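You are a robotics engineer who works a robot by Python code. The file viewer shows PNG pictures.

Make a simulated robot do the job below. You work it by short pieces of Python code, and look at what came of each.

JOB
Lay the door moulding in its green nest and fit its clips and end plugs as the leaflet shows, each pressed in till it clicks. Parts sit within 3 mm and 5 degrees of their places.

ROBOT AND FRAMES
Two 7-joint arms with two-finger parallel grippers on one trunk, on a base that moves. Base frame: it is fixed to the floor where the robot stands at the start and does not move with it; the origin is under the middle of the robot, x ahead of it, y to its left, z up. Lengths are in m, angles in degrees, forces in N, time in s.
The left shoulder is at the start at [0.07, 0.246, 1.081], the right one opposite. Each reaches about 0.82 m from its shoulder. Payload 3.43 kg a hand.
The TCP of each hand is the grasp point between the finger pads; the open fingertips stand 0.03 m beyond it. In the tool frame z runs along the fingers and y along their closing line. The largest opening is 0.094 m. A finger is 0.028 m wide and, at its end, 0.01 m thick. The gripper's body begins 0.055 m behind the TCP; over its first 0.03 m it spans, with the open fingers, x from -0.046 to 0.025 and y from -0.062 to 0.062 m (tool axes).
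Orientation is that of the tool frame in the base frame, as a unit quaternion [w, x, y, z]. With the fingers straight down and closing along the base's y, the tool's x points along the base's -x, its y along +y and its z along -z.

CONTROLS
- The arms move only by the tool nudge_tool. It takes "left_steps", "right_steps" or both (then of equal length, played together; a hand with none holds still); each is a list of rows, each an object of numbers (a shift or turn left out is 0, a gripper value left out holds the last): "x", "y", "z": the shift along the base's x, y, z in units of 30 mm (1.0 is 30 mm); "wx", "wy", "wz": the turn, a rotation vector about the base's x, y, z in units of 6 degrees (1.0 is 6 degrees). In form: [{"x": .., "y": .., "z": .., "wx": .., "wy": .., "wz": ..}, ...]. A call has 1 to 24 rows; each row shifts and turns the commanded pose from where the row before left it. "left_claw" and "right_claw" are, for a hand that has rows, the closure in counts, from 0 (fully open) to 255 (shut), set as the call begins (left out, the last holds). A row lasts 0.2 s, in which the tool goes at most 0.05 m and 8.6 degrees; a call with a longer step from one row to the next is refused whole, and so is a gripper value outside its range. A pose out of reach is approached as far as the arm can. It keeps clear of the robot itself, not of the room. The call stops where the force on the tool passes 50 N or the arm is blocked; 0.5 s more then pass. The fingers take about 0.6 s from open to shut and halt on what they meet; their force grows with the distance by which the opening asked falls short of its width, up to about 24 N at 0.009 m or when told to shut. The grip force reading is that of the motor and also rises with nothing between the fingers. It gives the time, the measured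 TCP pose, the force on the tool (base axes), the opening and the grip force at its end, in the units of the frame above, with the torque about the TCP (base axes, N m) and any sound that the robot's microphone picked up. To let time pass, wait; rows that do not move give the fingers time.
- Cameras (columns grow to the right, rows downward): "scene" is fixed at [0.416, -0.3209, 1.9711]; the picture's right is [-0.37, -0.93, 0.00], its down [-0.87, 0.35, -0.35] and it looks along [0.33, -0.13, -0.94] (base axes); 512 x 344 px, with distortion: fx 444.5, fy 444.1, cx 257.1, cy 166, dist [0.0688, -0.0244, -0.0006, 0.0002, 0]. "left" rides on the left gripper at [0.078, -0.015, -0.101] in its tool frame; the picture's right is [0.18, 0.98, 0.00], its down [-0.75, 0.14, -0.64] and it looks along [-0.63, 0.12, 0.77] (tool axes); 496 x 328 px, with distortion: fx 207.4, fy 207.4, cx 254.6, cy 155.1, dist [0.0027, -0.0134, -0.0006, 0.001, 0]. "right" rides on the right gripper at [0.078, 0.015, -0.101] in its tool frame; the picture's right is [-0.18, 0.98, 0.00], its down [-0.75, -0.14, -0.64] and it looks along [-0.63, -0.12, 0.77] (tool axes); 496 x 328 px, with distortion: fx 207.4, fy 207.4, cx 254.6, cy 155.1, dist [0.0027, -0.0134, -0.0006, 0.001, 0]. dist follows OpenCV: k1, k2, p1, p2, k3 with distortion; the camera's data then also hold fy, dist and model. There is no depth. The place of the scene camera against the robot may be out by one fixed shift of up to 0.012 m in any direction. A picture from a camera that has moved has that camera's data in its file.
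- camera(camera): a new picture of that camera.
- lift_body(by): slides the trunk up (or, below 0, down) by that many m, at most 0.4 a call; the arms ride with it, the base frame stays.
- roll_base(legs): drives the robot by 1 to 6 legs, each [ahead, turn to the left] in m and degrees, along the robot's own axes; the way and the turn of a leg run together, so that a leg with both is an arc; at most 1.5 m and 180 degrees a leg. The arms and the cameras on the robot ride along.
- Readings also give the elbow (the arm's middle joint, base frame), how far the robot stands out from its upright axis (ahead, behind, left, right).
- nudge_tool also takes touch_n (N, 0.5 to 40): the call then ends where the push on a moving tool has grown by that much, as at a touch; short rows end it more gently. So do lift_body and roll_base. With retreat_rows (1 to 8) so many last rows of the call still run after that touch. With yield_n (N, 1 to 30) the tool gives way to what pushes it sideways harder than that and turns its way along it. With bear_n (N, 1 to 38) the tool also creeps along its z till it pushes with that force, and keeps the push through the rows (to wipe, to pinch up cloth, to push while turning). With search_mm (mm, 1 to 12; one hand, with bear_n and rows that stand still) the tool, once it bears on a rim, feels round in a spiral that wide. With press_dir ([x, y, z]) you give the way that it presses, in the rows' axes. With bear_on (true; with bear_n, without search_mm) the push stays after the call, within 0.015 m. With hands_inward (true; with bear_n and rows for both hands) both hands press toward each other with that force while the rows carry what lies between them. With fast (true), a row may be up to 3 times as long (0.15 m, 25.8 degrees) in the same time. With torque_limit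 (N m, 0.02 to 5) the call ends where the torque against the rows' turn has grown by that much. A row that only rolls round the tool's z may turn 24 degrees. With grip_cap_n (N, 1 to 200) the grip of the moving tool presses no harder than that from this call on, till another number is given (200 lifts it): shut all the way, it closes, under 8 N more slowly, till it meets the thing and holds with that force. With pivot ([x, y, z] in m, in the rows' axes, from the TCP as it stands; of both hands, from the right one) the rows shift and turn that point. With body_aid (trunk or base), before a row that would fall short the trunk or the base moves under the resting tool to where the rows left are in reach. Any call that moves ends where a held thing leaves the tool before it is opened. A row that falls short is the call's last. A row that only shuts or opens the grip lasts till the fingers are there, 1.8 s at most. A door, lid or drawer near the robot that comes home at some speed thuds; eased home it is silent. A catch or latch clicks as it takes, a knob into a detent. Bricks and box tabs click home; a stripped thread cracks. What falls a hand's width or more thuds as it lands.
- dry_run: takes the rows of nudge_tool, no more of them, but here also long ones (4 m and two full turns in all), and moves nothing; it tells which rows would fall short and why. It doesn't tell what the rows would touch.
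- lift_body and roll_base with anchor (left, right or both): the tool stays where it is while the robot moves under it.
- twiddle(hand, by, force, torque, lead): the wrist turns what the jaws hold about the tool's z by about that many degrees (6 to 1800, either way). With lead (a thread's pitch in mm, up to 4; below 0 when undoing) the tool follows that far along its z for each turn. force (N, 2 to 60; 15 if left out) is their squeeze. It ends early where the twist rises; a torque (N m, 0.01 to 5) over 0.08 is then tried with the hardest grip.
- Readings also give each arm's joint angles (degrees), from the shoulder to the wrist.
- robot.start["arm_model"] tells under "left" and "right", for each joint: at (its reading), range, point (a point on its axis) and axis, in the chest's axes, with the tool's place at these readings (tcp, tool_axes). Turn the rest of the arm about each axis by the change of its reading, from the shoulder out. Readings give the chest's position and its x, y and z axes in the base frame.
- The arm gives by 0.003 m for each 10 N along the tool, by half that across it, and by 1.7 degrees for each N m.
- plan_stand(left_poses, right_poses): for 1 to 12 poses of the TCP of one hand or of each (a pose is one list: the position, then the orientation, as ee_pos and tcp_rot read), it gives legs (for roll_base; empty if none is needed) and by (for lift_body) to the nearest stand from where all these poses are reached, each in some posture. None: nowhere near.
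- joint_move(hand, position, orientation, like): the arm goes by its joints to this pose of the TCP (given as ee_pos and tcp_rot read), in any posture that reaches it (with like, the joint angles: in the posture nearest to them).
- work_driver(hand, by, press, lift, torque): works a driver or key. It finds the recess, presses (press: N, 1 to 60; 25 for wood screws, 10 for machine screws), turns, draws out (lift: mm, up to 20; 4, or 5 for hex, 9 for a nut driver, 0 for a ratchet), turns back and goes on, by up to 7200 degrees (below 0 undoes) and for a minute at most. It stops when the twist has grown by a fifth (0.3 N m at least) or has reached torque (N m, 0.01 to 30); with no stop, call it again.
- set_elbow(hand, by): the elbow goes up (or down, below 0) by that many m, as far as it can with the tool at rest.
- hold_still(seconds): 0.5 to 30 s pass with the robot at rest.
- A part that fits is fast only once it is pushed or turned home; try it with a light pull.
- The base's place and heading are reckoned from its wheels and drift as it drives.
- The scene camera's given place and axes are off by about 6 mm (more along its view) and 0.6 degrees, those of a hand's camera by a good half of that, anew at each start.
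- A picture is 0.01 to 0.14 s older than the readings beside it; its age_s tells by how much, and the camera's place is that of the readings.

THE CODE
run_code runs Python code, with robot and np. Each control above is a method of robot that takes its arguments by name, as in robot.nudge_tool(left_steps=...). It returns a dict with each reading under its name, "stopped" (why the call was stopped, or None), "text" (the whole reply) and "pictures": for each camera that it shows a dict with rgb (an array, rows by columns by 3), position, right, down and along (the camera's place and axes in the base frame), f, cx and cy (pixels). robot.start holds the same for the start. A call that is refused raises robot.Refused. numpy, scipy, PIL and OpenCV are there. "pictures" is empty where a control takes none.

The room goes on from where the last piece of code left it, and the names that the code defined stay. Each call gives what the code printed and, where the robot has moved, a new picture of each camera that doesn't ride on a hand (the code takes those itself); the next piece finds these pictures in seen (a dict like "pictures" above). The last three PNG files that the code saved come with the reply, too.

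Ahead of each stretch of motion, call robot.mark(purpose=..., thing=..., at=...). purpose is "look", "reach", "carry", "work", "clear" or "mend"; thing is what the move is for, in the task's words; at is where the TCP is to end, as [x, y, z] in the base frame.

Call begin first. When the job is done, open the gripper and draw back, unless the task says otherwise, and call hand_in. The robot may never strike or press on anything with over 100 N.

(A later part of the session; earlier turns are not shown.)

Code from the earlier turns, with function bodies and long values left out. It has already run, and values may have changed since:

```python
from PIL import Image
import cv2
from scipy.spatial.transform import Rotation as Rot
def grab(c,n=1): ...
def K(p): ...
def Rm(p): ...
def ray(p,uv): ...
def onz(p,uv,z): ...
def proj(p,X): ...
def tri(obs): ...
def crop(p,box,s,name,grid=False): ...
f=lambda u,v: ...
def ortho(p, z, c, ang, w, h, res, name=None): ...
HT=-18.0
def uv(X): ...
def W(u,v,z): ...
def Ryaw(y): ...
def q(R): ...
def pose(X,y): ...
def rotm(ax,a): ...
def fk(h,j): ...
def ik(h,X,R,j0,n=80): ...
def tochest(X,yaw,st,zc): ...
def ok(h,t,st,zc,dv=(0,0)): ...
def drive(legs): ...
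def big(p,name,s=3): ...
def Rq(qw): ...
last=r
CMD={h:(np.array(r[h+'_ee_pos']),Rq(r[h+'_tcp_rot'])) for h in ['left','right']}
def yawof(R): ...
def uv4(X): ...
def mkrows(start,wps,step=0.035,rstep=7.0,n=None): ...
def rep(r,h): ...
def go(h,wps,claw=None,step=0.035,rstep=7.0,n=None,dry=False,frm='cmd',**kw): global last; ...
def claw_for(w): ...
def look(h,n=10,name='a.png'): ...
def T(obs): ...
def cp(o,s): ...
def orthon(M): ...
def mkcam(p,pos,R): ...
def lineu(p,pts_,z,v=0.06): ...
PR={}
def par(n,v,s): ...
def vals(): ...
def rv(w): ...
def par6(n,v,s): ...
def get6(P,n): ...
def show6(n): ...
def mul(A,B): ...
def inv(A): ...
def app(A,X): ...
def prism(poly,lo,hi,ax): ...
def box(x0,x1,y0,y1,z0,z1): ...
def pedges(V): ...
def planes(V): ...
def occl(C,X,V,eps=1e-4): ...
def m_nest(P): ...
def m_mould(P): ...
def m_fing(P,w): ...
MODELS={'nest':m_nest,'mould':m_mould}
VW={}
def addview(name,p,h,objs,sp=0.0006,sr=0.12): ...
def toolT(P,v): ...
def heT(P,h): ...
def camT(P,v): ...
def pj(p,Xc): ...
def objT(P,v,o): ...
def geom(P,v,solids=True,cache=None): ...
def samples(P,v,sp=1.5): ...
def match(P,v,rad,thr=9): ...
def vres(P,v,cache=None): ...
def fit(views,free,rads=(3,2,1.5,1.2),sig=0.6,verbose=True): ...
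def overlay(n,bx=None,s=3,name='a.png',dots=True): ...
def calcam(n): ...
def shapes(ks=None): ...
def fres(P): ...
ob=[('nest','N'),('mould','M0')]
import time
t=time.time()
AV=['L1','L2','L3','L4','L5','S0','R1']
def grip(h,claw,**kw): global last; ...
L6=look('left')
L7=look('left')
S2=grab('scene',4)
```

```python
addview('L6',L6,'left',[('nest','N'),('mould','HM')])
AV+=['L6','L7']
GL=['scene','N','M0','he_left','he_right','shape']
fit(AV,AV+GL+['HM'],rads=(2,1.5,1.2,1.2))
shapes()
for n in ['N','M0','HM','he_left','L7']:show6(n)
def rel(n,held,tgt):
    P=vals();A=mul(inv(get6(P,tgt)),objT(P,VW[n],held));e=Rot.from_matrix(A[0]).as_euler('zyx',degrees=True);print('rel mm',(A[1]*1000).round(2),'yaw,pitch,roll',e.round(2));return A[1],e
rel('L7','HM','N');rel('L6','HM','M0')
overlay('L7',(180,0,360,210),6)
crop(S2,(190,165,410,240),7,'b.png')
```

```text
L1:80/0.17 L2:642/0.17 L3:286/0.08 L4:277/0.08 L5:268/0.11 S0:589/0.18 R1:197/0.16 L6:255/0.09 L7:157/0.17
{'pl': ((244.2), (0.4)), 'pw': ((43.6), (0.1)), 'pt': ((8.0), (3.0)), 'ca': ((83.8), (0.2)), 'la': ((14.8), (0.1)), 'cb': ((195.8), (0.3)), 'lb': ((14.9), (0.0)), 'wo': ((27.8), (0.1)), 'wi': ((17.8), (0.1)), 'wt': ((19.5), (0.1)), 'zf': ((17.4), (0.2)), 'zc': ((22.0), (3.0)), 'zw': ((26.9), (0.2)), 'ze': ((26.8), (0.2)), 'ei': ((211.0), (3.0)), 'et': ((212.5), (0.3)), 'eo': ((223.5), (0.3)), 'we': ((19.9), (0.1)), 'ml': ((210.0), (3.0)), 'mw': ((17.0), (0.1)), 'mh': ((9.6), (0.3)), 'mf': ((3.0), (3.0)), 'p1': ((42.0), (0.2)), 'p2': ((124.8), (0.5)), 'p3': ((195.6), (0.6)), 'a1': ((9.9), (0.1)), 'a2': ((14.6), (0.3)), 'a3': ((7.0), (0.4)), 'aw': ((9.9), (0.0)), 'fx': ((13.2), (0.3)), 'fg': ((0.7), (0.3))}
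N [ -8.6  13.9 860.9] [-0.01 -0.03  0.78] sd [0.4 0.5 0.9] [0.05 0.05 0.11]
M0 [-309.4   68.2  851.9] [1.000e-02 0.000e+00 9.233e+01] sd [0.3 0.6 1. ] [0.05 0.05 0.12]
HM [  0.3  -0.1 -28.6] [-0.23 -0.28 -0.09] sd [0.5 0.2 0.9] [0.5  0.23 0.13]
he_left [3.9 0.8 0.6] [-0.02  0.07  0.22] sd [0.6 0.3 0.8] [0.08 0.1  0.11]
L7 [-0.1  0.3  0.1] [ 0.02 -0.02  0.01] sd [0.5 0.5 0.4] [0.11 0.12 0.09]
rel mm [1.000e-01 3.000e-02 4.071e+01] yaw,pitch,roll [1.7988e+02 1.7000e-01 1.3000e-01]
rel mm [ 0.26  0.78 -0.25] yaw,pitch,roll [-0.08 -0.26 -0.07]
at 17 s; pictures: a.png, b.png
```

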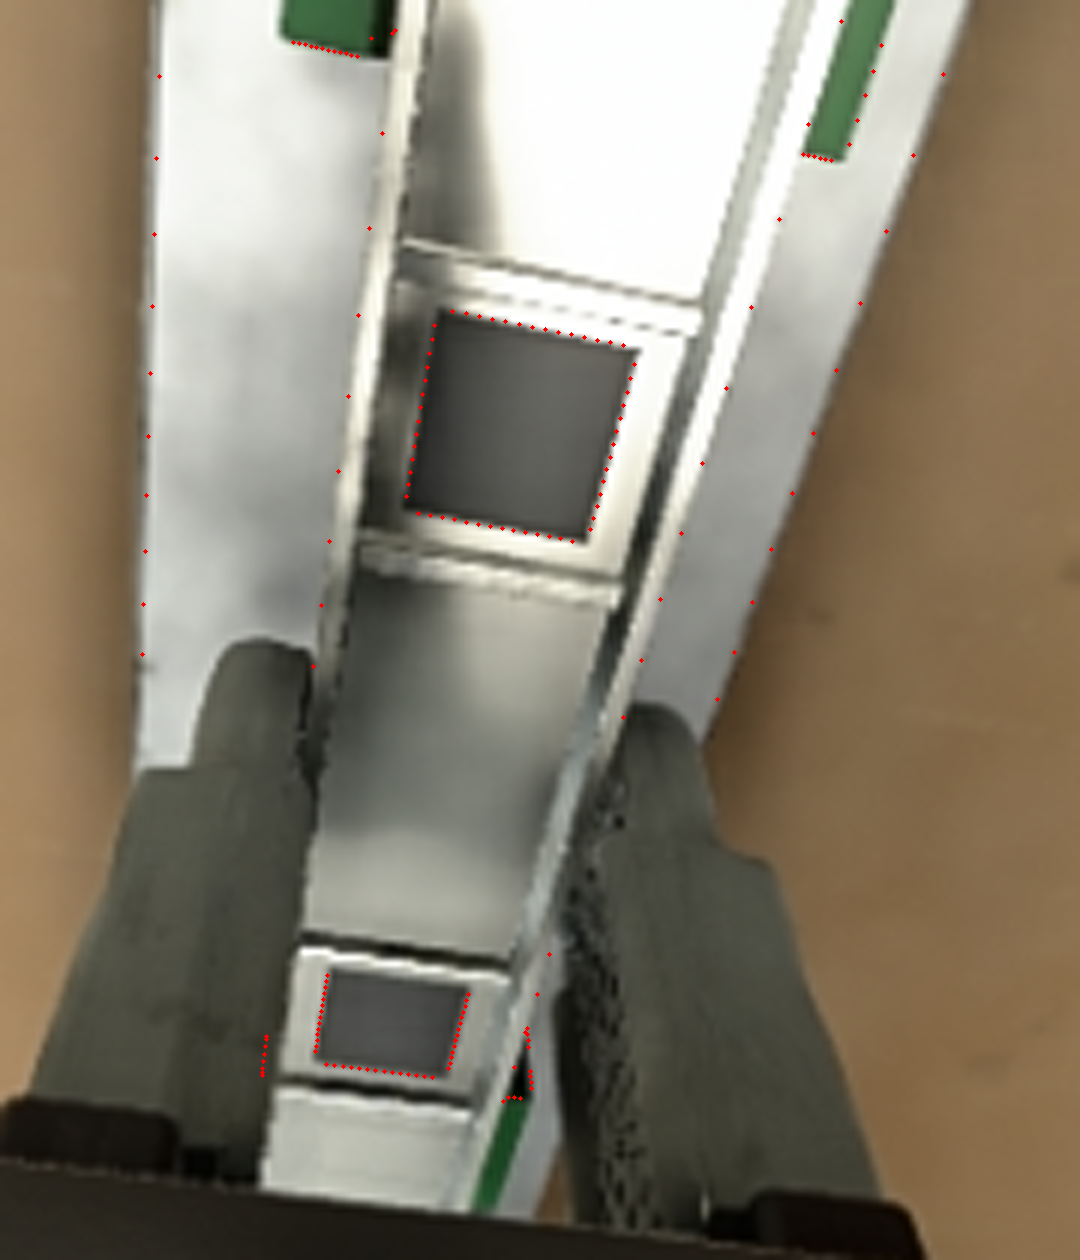

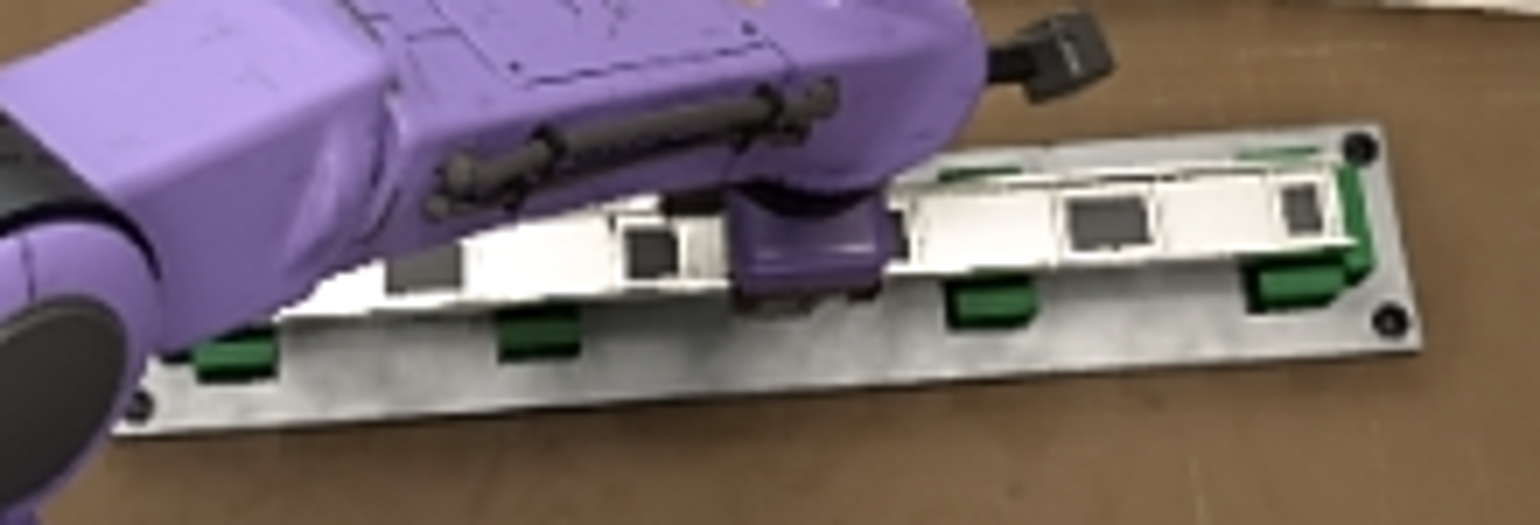

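```python
go('left',[(W(-0.0087,0.0144,0.906),72.9)],n=8,touch_n=6)
print(last['text'][:300])
L8=look('left');par6('HM2',[PR['HM.'+k][0] for k in 'xyzabc'],[0.002,0.0005,0.002,0.3,1,0.3])
addview('L8',L8,'left',[('nest','N'),('mould','HM2')]);fit(['L8'],['L8','HM2'],rads=(2,1.5,1.2));rel('L8','HM2','N');show6('HM2');overlay('L8',(150,0,380,210),6)
```

```text
left t 19.6 uvz [-0.0071  0.0141  0.9112] fk [-0.009   0.0141  0.9117] cmd [-0.0087  0.0144  0.906 ] yaw 72.59 tilt [ 0.03 -0.16] F [ 0.4 -0.4 -1.1] M [0.01, -0.04, 0.08] w 0.0339 g 23.6 stop stopped in row 8 (left hand): the force on the tool changed by as much as was asked; the commanded pose now lies on the row's line, as far along as the tool got j [151.1, -3.4, 27.0, 109.4, -0.5, -51.4, 160.4] chestz 1.0827
{"left joints allow a turn about the tool's z of": [360.0, -30.0], 'stopped in row 8 (left hand)': "the force on the tool changed by as much as was asked; the commanded pose now lies on the row's line, as far along as the tool got"}
t: 19.6
left_ee_pos: [0.6831, -0.5321, 0.9112]
left_tcp_rot: [-0.001, -0.592, 0.806, 0.001]
left_wrist_force: [-0.5, -0.3, -1.1]
left_moment: [0.01, -0.04, 0.08]
left_width: 0.0339
left_finger_force: 23.6
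left_joint angles: [151.1, -3.4, 27.0, 109.4, -0.5, -51.4, 160.4]
left_elbow: [0.609, -0.2904, 
view 7 cam in tool [ 0.0772 -0.0146 -0.1017] vs cmd [ 0.0789 -0.0141 -0.1069]
L8:166/0.14
rel mm [ 0.59  0.14 21.45] yaw,pitch,roll [1.7979e+02 4.1000e-01 9.0000e-02]
HM2 [  0.3  -0.  -28.7] [-0.26 -0.49 -0.13] sd [0.2 0.1 0.3] [0.28 0.25 0.08]
at 20 s; pictures: scene, a.png
```

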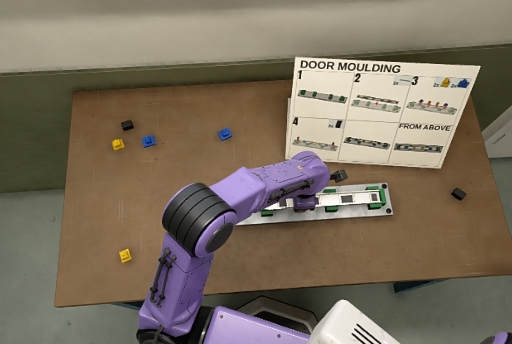

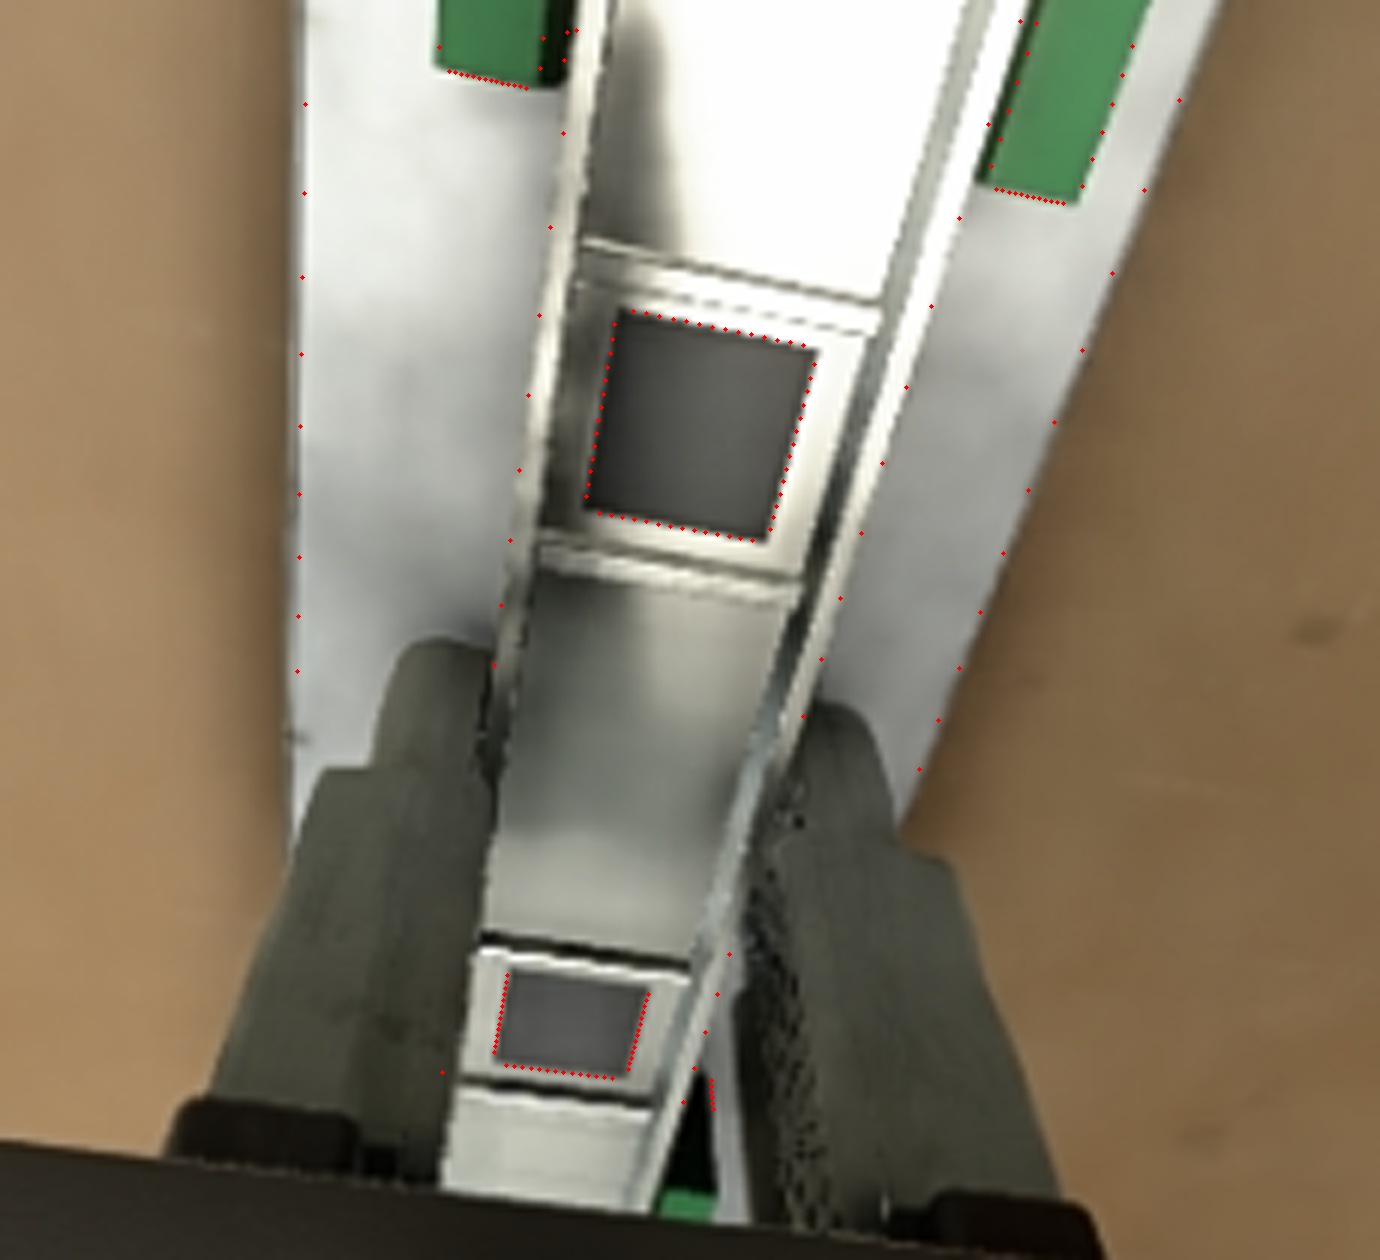

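```python
CMD['left']=(W(-0.0087,0.0144,0.911),Ryaw(72.88));AV+=['L8']
def octa(r,z0,z1): return prism([(r*np.cos(t),r*np.sin(t)) for t in np.arange(8)*np.pi/4],z0,z1,2)
def mk_clip(c):
    def m(P):
        b=box(-P[c+'x'],P[c+'x'],-P['cy'],P['cy'],0,P['cz']);k=box(-P['kx'],P['kx'],-P['ky'],P['ky'],P['cz'],P['kz'])
        return [b,k,octa(0.0052,P['kz'],P['kz']+0.0105)],pedges(b)+pedges(k)
    return m
def m_plug(P):
    b=box(-P['gx'],P['gx'],-P['gy'],P['gy'],0,P['gz']);return [b],pedges(b)
MODELS.update(blue=mk_clip('b'),yellow=mk_clip('y'),plug=m_plug)
for k,v in dict(bx=.017,yx=.012,cy=.014,cz=.005,kx=.007,ky=.009,kz=.016,gx=.009,gy=.014,gz=.022).items(): par(k,v,0.003)
CS=calcam('S0')
def yaw2(p,a,b,z): d=uv4(onz(p,b,z))-uv4(onz(p,a,z));return np.degrees(np.arctan2(d[1],d[0])).round(1),np.linalg.norm(d).round(4)
sb=cp((100,110),7)
for n,c in dict(b2=[(823,166),(895,120),(930,178),(858,217)],b1=[(290,196),(378,172),(395,235),(308,262)],y2=[(82,224),(151,200),(175,260),(106,286)],y1=[(133,995),(200,968),(226,1043),(162,1072)]).items():
    c=[sb(*t) for t in c];print(n,uv4(onz(CS,np.mean(c,0),0.853)).round(4),[yaw2(CS,c[i],c[(i+1)%4],0.853) for i in range(4)])
kb=cp((440,178),16);c=[kb(*t) for t in [(268,152),(424,252),(362,322),(212,222)]];print('k2',uv4(onz(CS,np.mean(c,0),0.871)).round(4),[yaw2(CS,c[i],c[(i+1)%4],0.871) for i in range(4)])
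kb=cp((110,110),16);c=[kb(t[0]-576,t[1]) for t in [(752,203),(905,155),(932,232),(778,278)]];print('k1',uv4(onz(CS,np.mean(c,0),0.871)).round(4),[yaw2(CS,c[i],c[(i+1)%4],0.871) for i in range(4)])
ims=[crop(L7,(45,180,95,222),14,'a.png'),crop(L8,(30,190,80,232),14,'a.png')]
Image.fromarray(np.hstack([np.array(i)[::-1,::-1] for i in ims])).save('a.png')
```

```text
b2 [-0.1933  0.2308  0.853 ] [(np.float64(32.5), np.float64(0.035)), (np.float64(-63.6), np.float64(0.0295)), (np.float64(-152.1), np.float64(0.0332)), (np.float64(120.0), np.float64(0.0267))]
b1 [-0.4053  0.222   0.853 ] [(np.float64(14.2), np.float64(0.0355)), (np.float64(-75.4), np.float64(0.0288)), (np.float64(-163.8), np.float64(0.0352)), (np.float64(105.3), np.float64(0.0301))]
y2 [-0.4886  0.2151  0.853 ] [(np.float64(18.9), np.float64(0.0279)), (np.float64(-68.3), np.float64(0.0285)), (np.float64(-159.7), np.float64(0.028)), (np.float64(111.5), np.float64(0.0292))]
y1 [-0.4538 -0.0923  0.853 ] [(np.float64(19.4), np.float64(0.0248)), (np.float64(-69.0), np.float64(0.0295)), (np.float64(-158.2), np.float64(0.0238)), (np.float64(112.8), np.float64(0.0305))]
k2 [0.4135 0.02   0.871 ] [(np.float64(-40.8), np.float64(0.0279)), (np.float64(-138.1), np.float64(0.0168)), (np.float64(138.2), np.float64(0.0271)), (np.float64(44.7), np.float64(0.0162))]
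k1 [-0.4638  0.2698  0.871 ] [(np.float64(17.2), np.float64(0.027)), (np.float64(-71.1), np.float64(0.016)), (np.float64(-163.9), np.float64(0.027)), (np.float64(109.1), np.float64(0.0155))]
at 20 s; pictures: a.png
```

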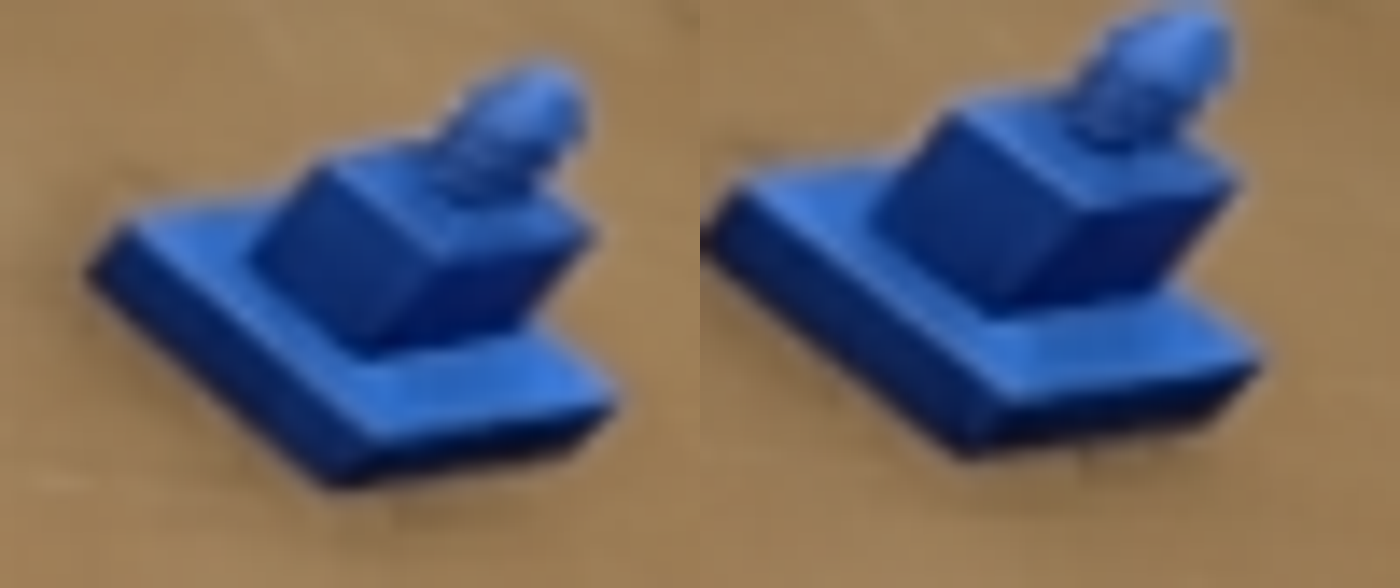

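```python
sg=[0.005,0.005,0.001,0.05,0.05,5]
for n,(u,v,y) in dict(b2=(-.1933,.2308,29),b1=(-.4053,.222,15),y2=(-.4886,.2151,20.5),y1=(-.4538,-.0923,21),k2=(.4135,.02,48),k1=(-.4638,.2698,107)).items(): par6(n,[u,v,0.8489,0,0,y],sg)
KIND=dict(b='blue',y='yellow',k='plug')
def ob_(*ns): return [(KIND[n[0]],n) for n in ns]
VW['S0']['objs']=ob+ob_('b1','b2','y1','y2','k1','k2')
VW['L1']['objs']=ob+ob_('b2','k2');VW['L2']['objs']=ob+ob_('b2','b1','y2','k1');VW['R1']['objs']=ob+ob_('k2')
VW['L7']['objs']=VW['L7']['objs'][:2]+ob_('b2');VW['L8']['objs']=VW['L8']['objs'][:2]+ob_('b2')
PT=['b1','b2','y1','y2','k1','k2']
fit(AV,PT,rads=(2.5,2))
fit(AV,PT+'bx yx cy cz kx ky kz gx gy gz'.split(),rads=(2,1.5,1.2))
GL+=['HM','HM2']+PT
fit(AV,AV+GL,rads=(1.5,1.2,1.0))
shapes()
for n in PT+['N','he_left','he_right']:show6(n)
def ovo(n,o,r=22,s=10,dz=0.012,dots=True):
    P=vals();v=VW[n];u=pj(v['p'],app(inv(camT(P,v)),(objT(P,v,o)[1]+[0,0,dz])[None]))[0].round().astype(int);H,Wd=v['im'].shape[:2]
    x=int(np.clip(u[0],r,Wd-r));y=int(np.clip(u[1],r,H-r));return overlay(n,(x-r,y-r,x+r,y+r),s,None,dots)
Image.fromarray(np.vstack([np.hstack([ovo('L1','b2'),ovo('L8','b2'),ovo('L2','b1'),ovo('L2','y2')]),np.hstack([ovo('L2','k1'),ovo('L1','k2'),ovo('R1','k2'),ovo('S0','y1')])])).save('a.png')
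```

```text
L1:199/0.14 L2:852/0.13 L3:287/0.13 L4:277/0.12 L5:268/0.12 S0:773/0.17 R1:235/0.13 L6:255/0.12 L7:159/0.12 L8:167/0.13
L1:195/0.09 L2:848/0.17 L3:287/0.08 L4:277/0.08 L5:268/0.12 S0:777/0.18 R1:227/0.17 L6:255/0.08 L7:157/0.17 L8:166/0.08
L1:196/0.11 L2:843/0.13 L3:290/0.12 L4:277/0.12 L5:267/0.12 S0:778/0.14 R1:227/0.13 L6:254/0.12 L7:154/0.12 L8:165/0.13
{'pl': ((244.3), (0.3)), 'pw': ((43.6), (0.1)), 'pt': ((8.0), (3.0)), 'ca': ((83.8), (0.1)), 'la': ((14.8), (0.1)), 'cb': ((195.8), (0.3)), 'lb': ((14.9), (0.0)), 'wo': ((27.8), (0.1)), 'wi': ((17.8), (0.1)), 'wt': ((19.5), (0.1)), 'zf': ((17.4), (0.2)), 'zc': ((22.0), (3.0)), 'zw': ((26.8), (0.2)), 'ze': ((26.8), (0.2)), 'ei': ((211.0), (3.0)), 'et': ((212.5), (0.3)), 'eo': ((223.6), (0.3)), 'we': ((19.9), (0.1)), 'ml': ((210.0), (3.0)), 'mw': ((17.0), (0.1)), 'mh': ((9.6), (0.3)), 'mf': ((3.0), (3.0)), 'p1': ((42.0), (0.2)), 'p2': ((124.8), (0.5)), 'p3': ((195.6), (0.5)), 'a1': ((9.9), (0.0)), 'a2': ((14.6), (0.3)), 'a3': ((6.9), (0.4)), 'aw': ((9.9), (0.0)), 'fx': ((13.2), (0.3)), 'fg': ((0.5), (0.2)), 'bx': ((16.9), (0.2)), 'yx': ((13.7), (0.3)), 'cy': ((14.1), (0.2)), 'cz': ((6.4), (0.3)), 'kx': ((7.7), (0.2)), 'ky': ((8.6), (0.3)), 'kz': ((18.4), (0.5)), 'gx': ((8.9), (0.2)), 'gy': ((13.8), (0.2)), 'gz': ((19.9), (0.4))}
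b1 [-405.7  221.5  849.4] [ 0.   -0.   15.02] sd [0.8 0.8 0.7] [0.05 0.05 1.55]
b2 [-193.6  231.4  849.1] [-0.   -0.   23.92] sd [0.5 0.6 0.7] [0.05 0.05 1.03]
y1 [-456.3  -92.7  848.9] [-0.    0.   19.86] sd [0.8 0.8 1. ] [0.05 0.05 2.94]
y2 [-489.5  216.6  849. ] [-0.    0.   19.79] sd [0.9 0.9 0.7] [0.05 0.05 2.16]
k1 [-464.6  270.4  849.2] [  0.     0.   106.06] sd [1.  0.9 0.7] [0.05 0.05 2.65]
k2 [415.7  19.2 849.3] [ 0.   -0.   46.45] sd [0.9 0.9 0.8] [0.05 0.05 1.46]
N [ -8.7  13.8 860.5] [-0.01 -0.04  0.74] sd [0.4 0.4 0.6] [0.05 0.04 0.09]
he_left [3.6 1.  1.2] [0.03 0.13 0.26] sd [0.4 0.3 0.6] [0.08 0.1  0.1 ]
he_right [-2.7  2.2 -0.8] [-0.03 -0.1   0.05] sd [1.9 1.8 1.7] [0.22 0.24 0.2 ]
at 20 s; pictures: a.png
```

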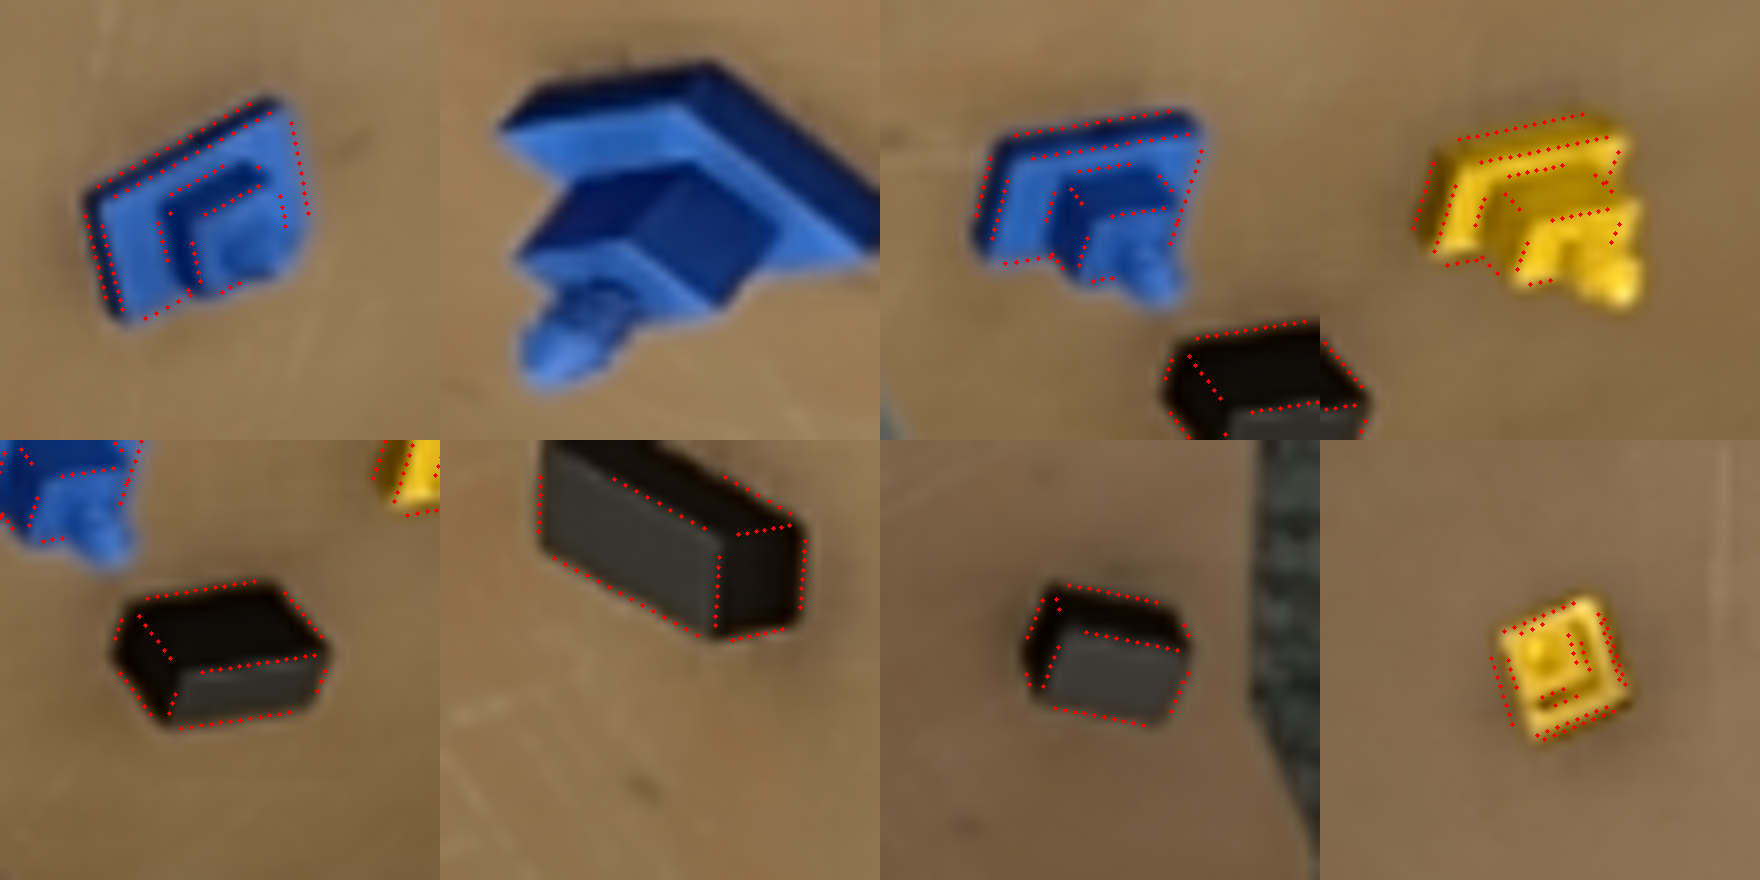

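```python
def m_fing(P,w):
    S=[]
    for t in (1,-1): S+=[box(-0.0145,0.0145,t*(w/2-0.0003),t*(w/2+0.013),-0.06,0.031),box(-0.018,0.018,t*(w/2+0.001),t*(w/2+0.021),-0.06,0.005),box(-0.03,0.03,t*(w/2),t*(w/2+0.022),-0.06,-0.042)]
    return S
def pmask(poly):
    m=np.zeros((328,496),np.uint8);cv2.fillPoly(m,[np.round(np.array(poly)/3).astype(np.int32)],1);return cv2.dilate(m,np.ones((5,5),np.uint8))>0
MASK={'left':pmask([(370,560),(1160,650),(1245,810),(1320,984),(135,984),(265,720)]),'right':pmask([(340,595),(1170,490),(1275,650),(1470,984),(130,984),(245,750)])}
for v in VW.values():
    if v['h'] in MASK: v['mask']=MASK[v['h']]
_add=addview
def addv(name,p,h,objs,**k):
    _add(name,p,h,objs,**k)
    if h in MASK: VW[name]['mask']=MASK[h]
PR['y2.c'][:2]=[110,110];PR['yx'][:2]=[0.012,0.012];PR['kx'][0]=PR['ky'][0]=0.008
fit(AV,PT,rads=(2.5,2))
fit(AV,AV+GL,rads=(2,1.5,1.2,1.0))
shapes('bx yx cy cz kx ky kz gx gy gz'.split())
for n in PT+['N','he_left']:show6(n)
Image.fromarray(np.vstack([np.hstack([ovo('L1','b2'),ovo('L8','b2'),ovo('L2','b1'),ovo('L2','y2')]),np.hstack([ovo('L2','b2'),ovo('L7','b2'),ovo('S0','y2'),ovo('S0','y1')])])).save('a.png')
overlay('L8',(228,32,304,108),16,'b.png',False)
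overlay('L8',(218,148,272,192),20,'c.png',False)
```

```text
L1:199/0.12 L2:832/0.13 L3:308/0.13 L4:283/0.12 L5:274/0.12 S0:772/0.13 R1:232/0.13 L6:260/0.12 L7:289/0.13 L8:299/0.13
L1:193/0.12 L2:827/0.13 L3:307/0.13 L4:283/0.12 L5:274/0.12 S0:769/0.14 R1:228/0.13 L6:259/0.12 L7:286/0.12 L8:298/0.12
{'bx': ((16.8), (0.1)), 'yx': ((11.6), (0.4)), 'cy': ((14.2), (0.2)), 'cz': ((6.7), (0.2)), 'kx': ((7.7), (0.1)), 'ky': ((8.7), (0.2)), 'kz': ((19.4), (0.2)), 'gx': ((8.9), (0.2)), 'gy': ((13.9), (0.2)), 'gz': ((19.7), (0.5))}
b1 [-405.7  221.7  849.3] [ 0.    0.   14.72] sd [0.7 0.8 0.7] [0.05 0.05 1.52]
b2 [-193.4  231.2  849.4] [ 0.    0.   23.35] sd [0.4 0.5 0.6] [0.05 0.05 0.54]
y1 [-455.   -92.1  848.9] [-0.   -0.   19.92] sd [0.8 0.8 1. ] [0.05 0.05 3.11]
y2 [-489.3  215.1  849. ] [  0.     0.   111.08] sd [1.  0.9 0.7] [0.05 0.05 2.26]
k1 [-464.5  270.6  849.1] [  0.     0.   106.25] sd [1.  1.  0.8] [0.05 0.05 2.95]
k2 [415.6  19.1 849.3] [ 0.   -0.   46.51] sd [0.9 0.9 0.8] [0.05 0.05 1.41]
N [ -8.7  13.8 860.4] [-0.02 -0.03  0.73] sd [0.4 0.3 0.5] [0.05 0.04 0.09]
he_left [3.5 1.  1.2] [0.01 0.16 0.26] sd [0.4 0.3 0.5] [0.07 0.09 0.09]
at 20 s; pictures: a.png, b.png, c.png
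```

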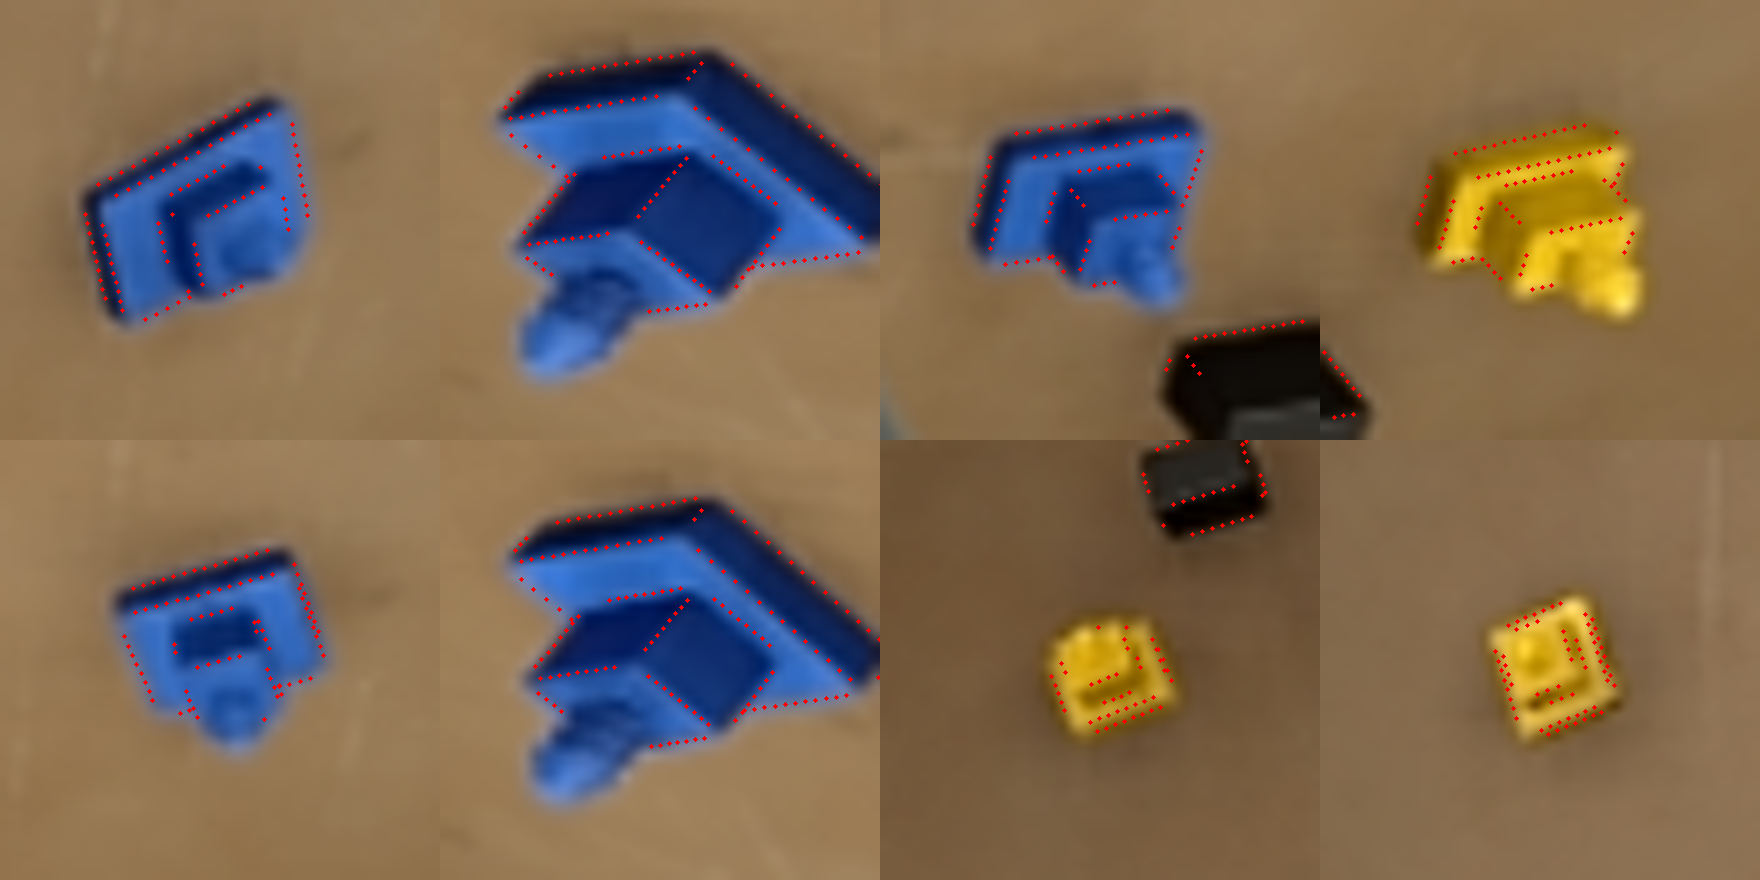

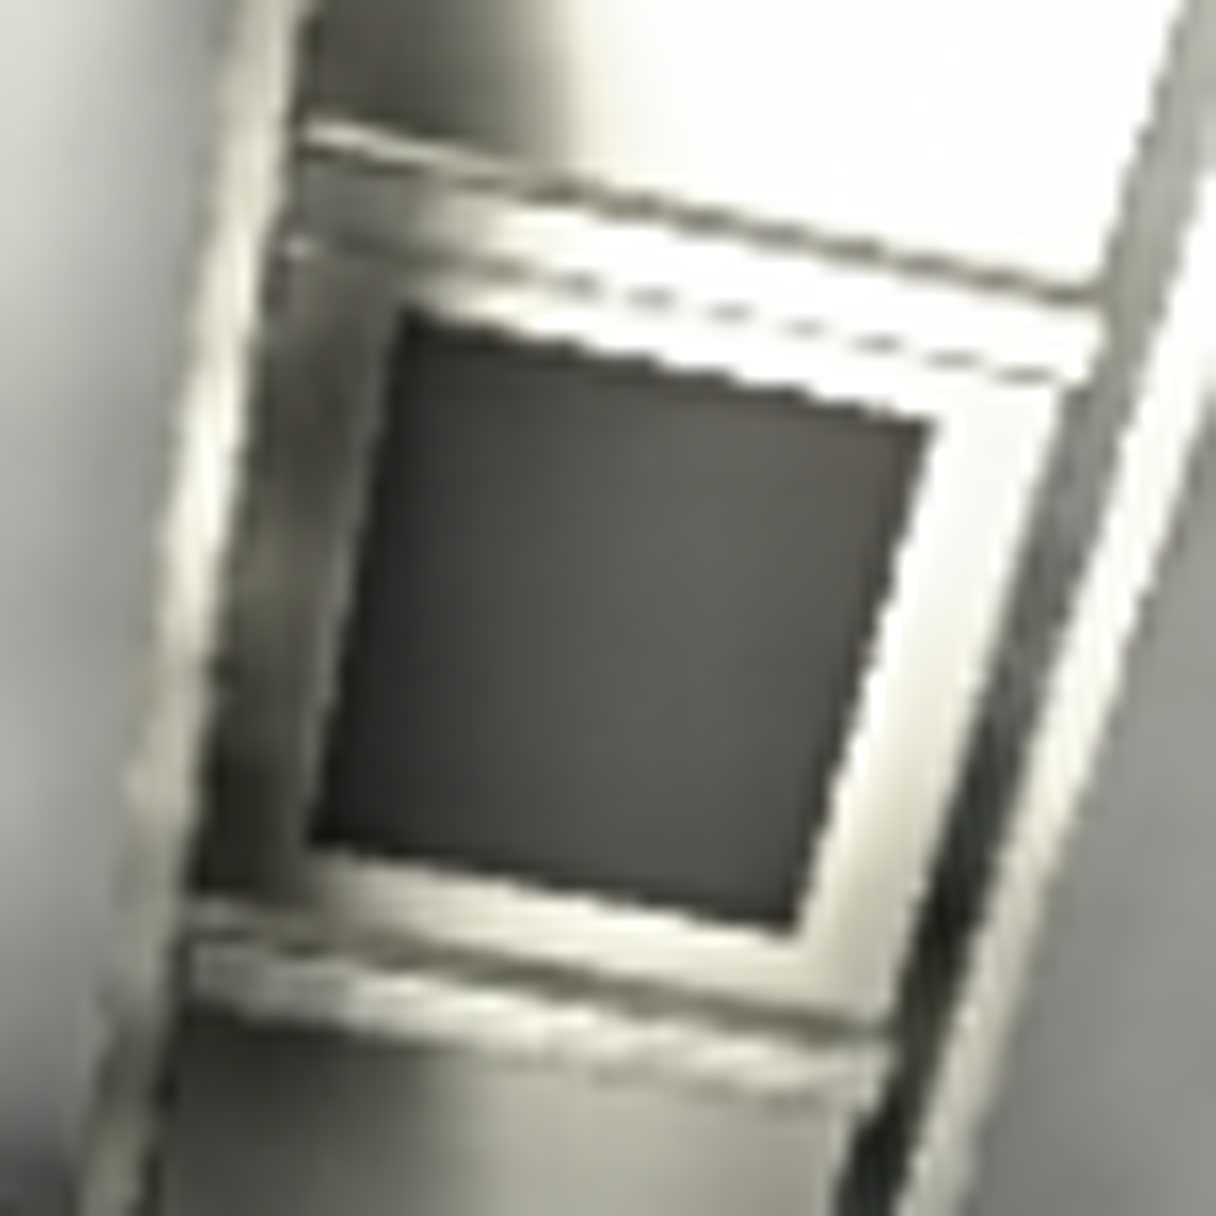

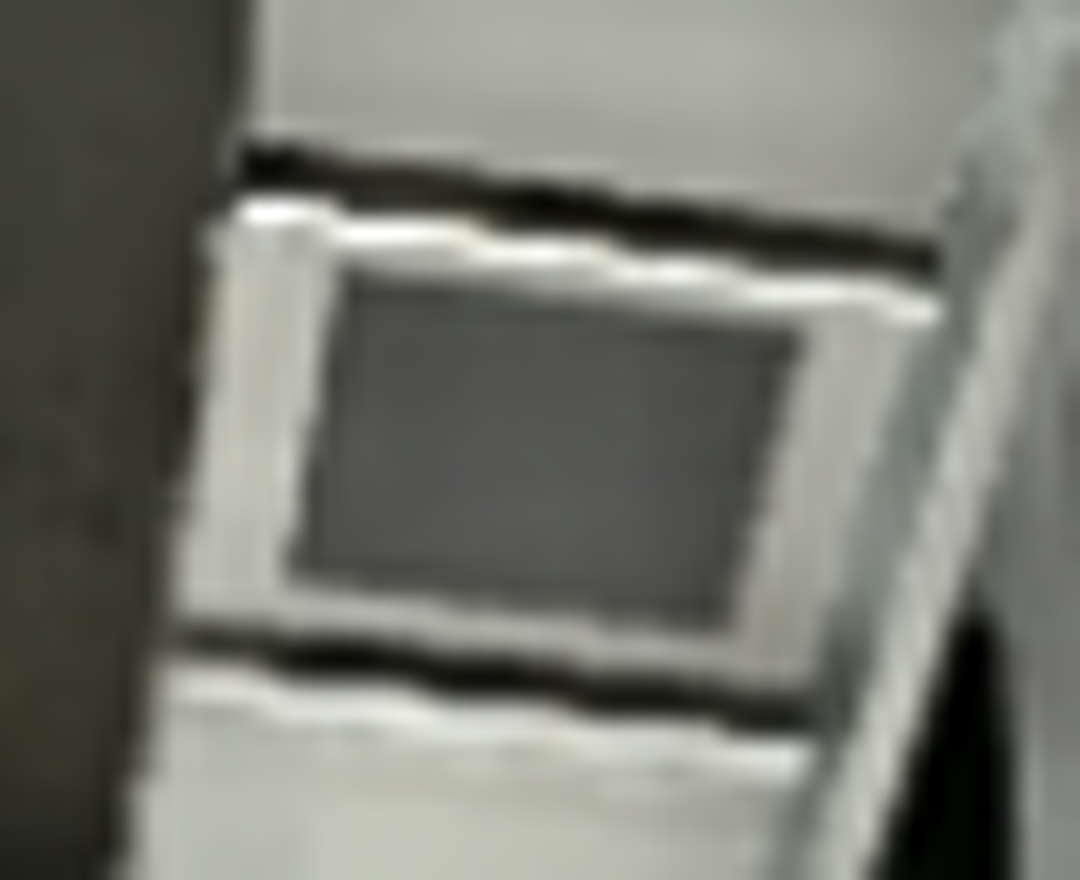

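```python
def mark(p,t,X): robot.mark(purpose=p,thing=t,at=[float(x) for x in X])
def pos(o): P=vals();return P[o+'.x'],P[o+'.y'],P[o+'.z'],P[o+'.c']
mark('clear','door moulding',W(-0.0087,0.0144,0.95))
grip('left',claw_for(0.046))
L9=look('left');u,v,z,c=pos('N');par6('M1',[u,v,z+0.0205,0,0,c],[0.001,0.001,0.001,0.1,0.1,0.15])
addv('L9',L9,'left',[('nest','N'),('mould','M1')]+ob_('b2'));fit(['L9'],['L9','M1'],rads=(2,1.5,1.2));rel('L9','M1','N');AV+=['L9'];GL+=['M1']
u,v,z,c=pos('b2');mark('reach','blue clip',W(u,v,0.890))
go('left',[(W(-0.012,0.017,0.95),72),(W(u+0.03,v-0.035,0.95),HT+c+6),(W(u,v,0.917),HT+c)],rstep=7.5)
L10=look('left');S3=grab('scene',6)
addv('L10',L10,'left',ob_('b2'));fit(['L10'],['L10'],rads=(2,1.5,1.2));show6('L10');overlay('L10')
crop(S3,(190,165,410,240),7,'b.png')
```

```text
left t 20.2 uvz [-0.0069  0.0139  0.9113] fk [-0.0089  0.0135  0.9117] cmd [-0.0087  0.0144  0.911 ] yaw 72.75 tilt [ 0.03 -0.16] F [-0.4 -0.4 -0.5] M [0.01, -0.02, 0.0] w 0.0457 g 0.1 stop None j [151.1, -3.5, 27.0, 109.4, -0.5, -51.4, 160.5] chestz 1.0828
{'left_mean force': [-0.06, -0.12, -0.32], 'right_mean force': [-0.25, -0.04, -0.02], "left joints allow a turn about the tool's z of": [360.0, -30.0]}
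view 8 cam in tool [ 0.0774 -0.0144 -0.1017] vs cmd [ 0.0791 -0.014  -0.102 ]
L9:326/0.16
rel mm [ 0.63 -0.12 21.06] yaw,pitch,roll [-0.07  0.06  0.02]
left t 23.2 uvz [-0.1931  0.2299  0.916 ] fk [-0.1928  0.2283  0.9155] cmd [-0.1934  0.2312  0.917 ] yaw 5.39 tilt [-0.21 -0.08] F [-0.1 -0.3 -0.7] M [-0.01, 0.02, -0.04] w 0.0457 g 0.2 stop None j [131.3, 33.1, 26.0, 80.3, -24.2, -77.4, 83.1] chestz 1.0812
{"left joints allow a turn about the tool's z of": [280.0, -130.0]}
view 9 cam in tool [ 0.0793 -0.0148 -0.1015] vs cmd [ 0.0806 -0.015  -0.1004]
L10:0/0.00
L10 [0. 0. 0.] [0. 0. 0.] sd [0.6 0.6 0.6] [0.12 0.12 0.12]
at 23 s; pictures: scene, a.png, b.png
```

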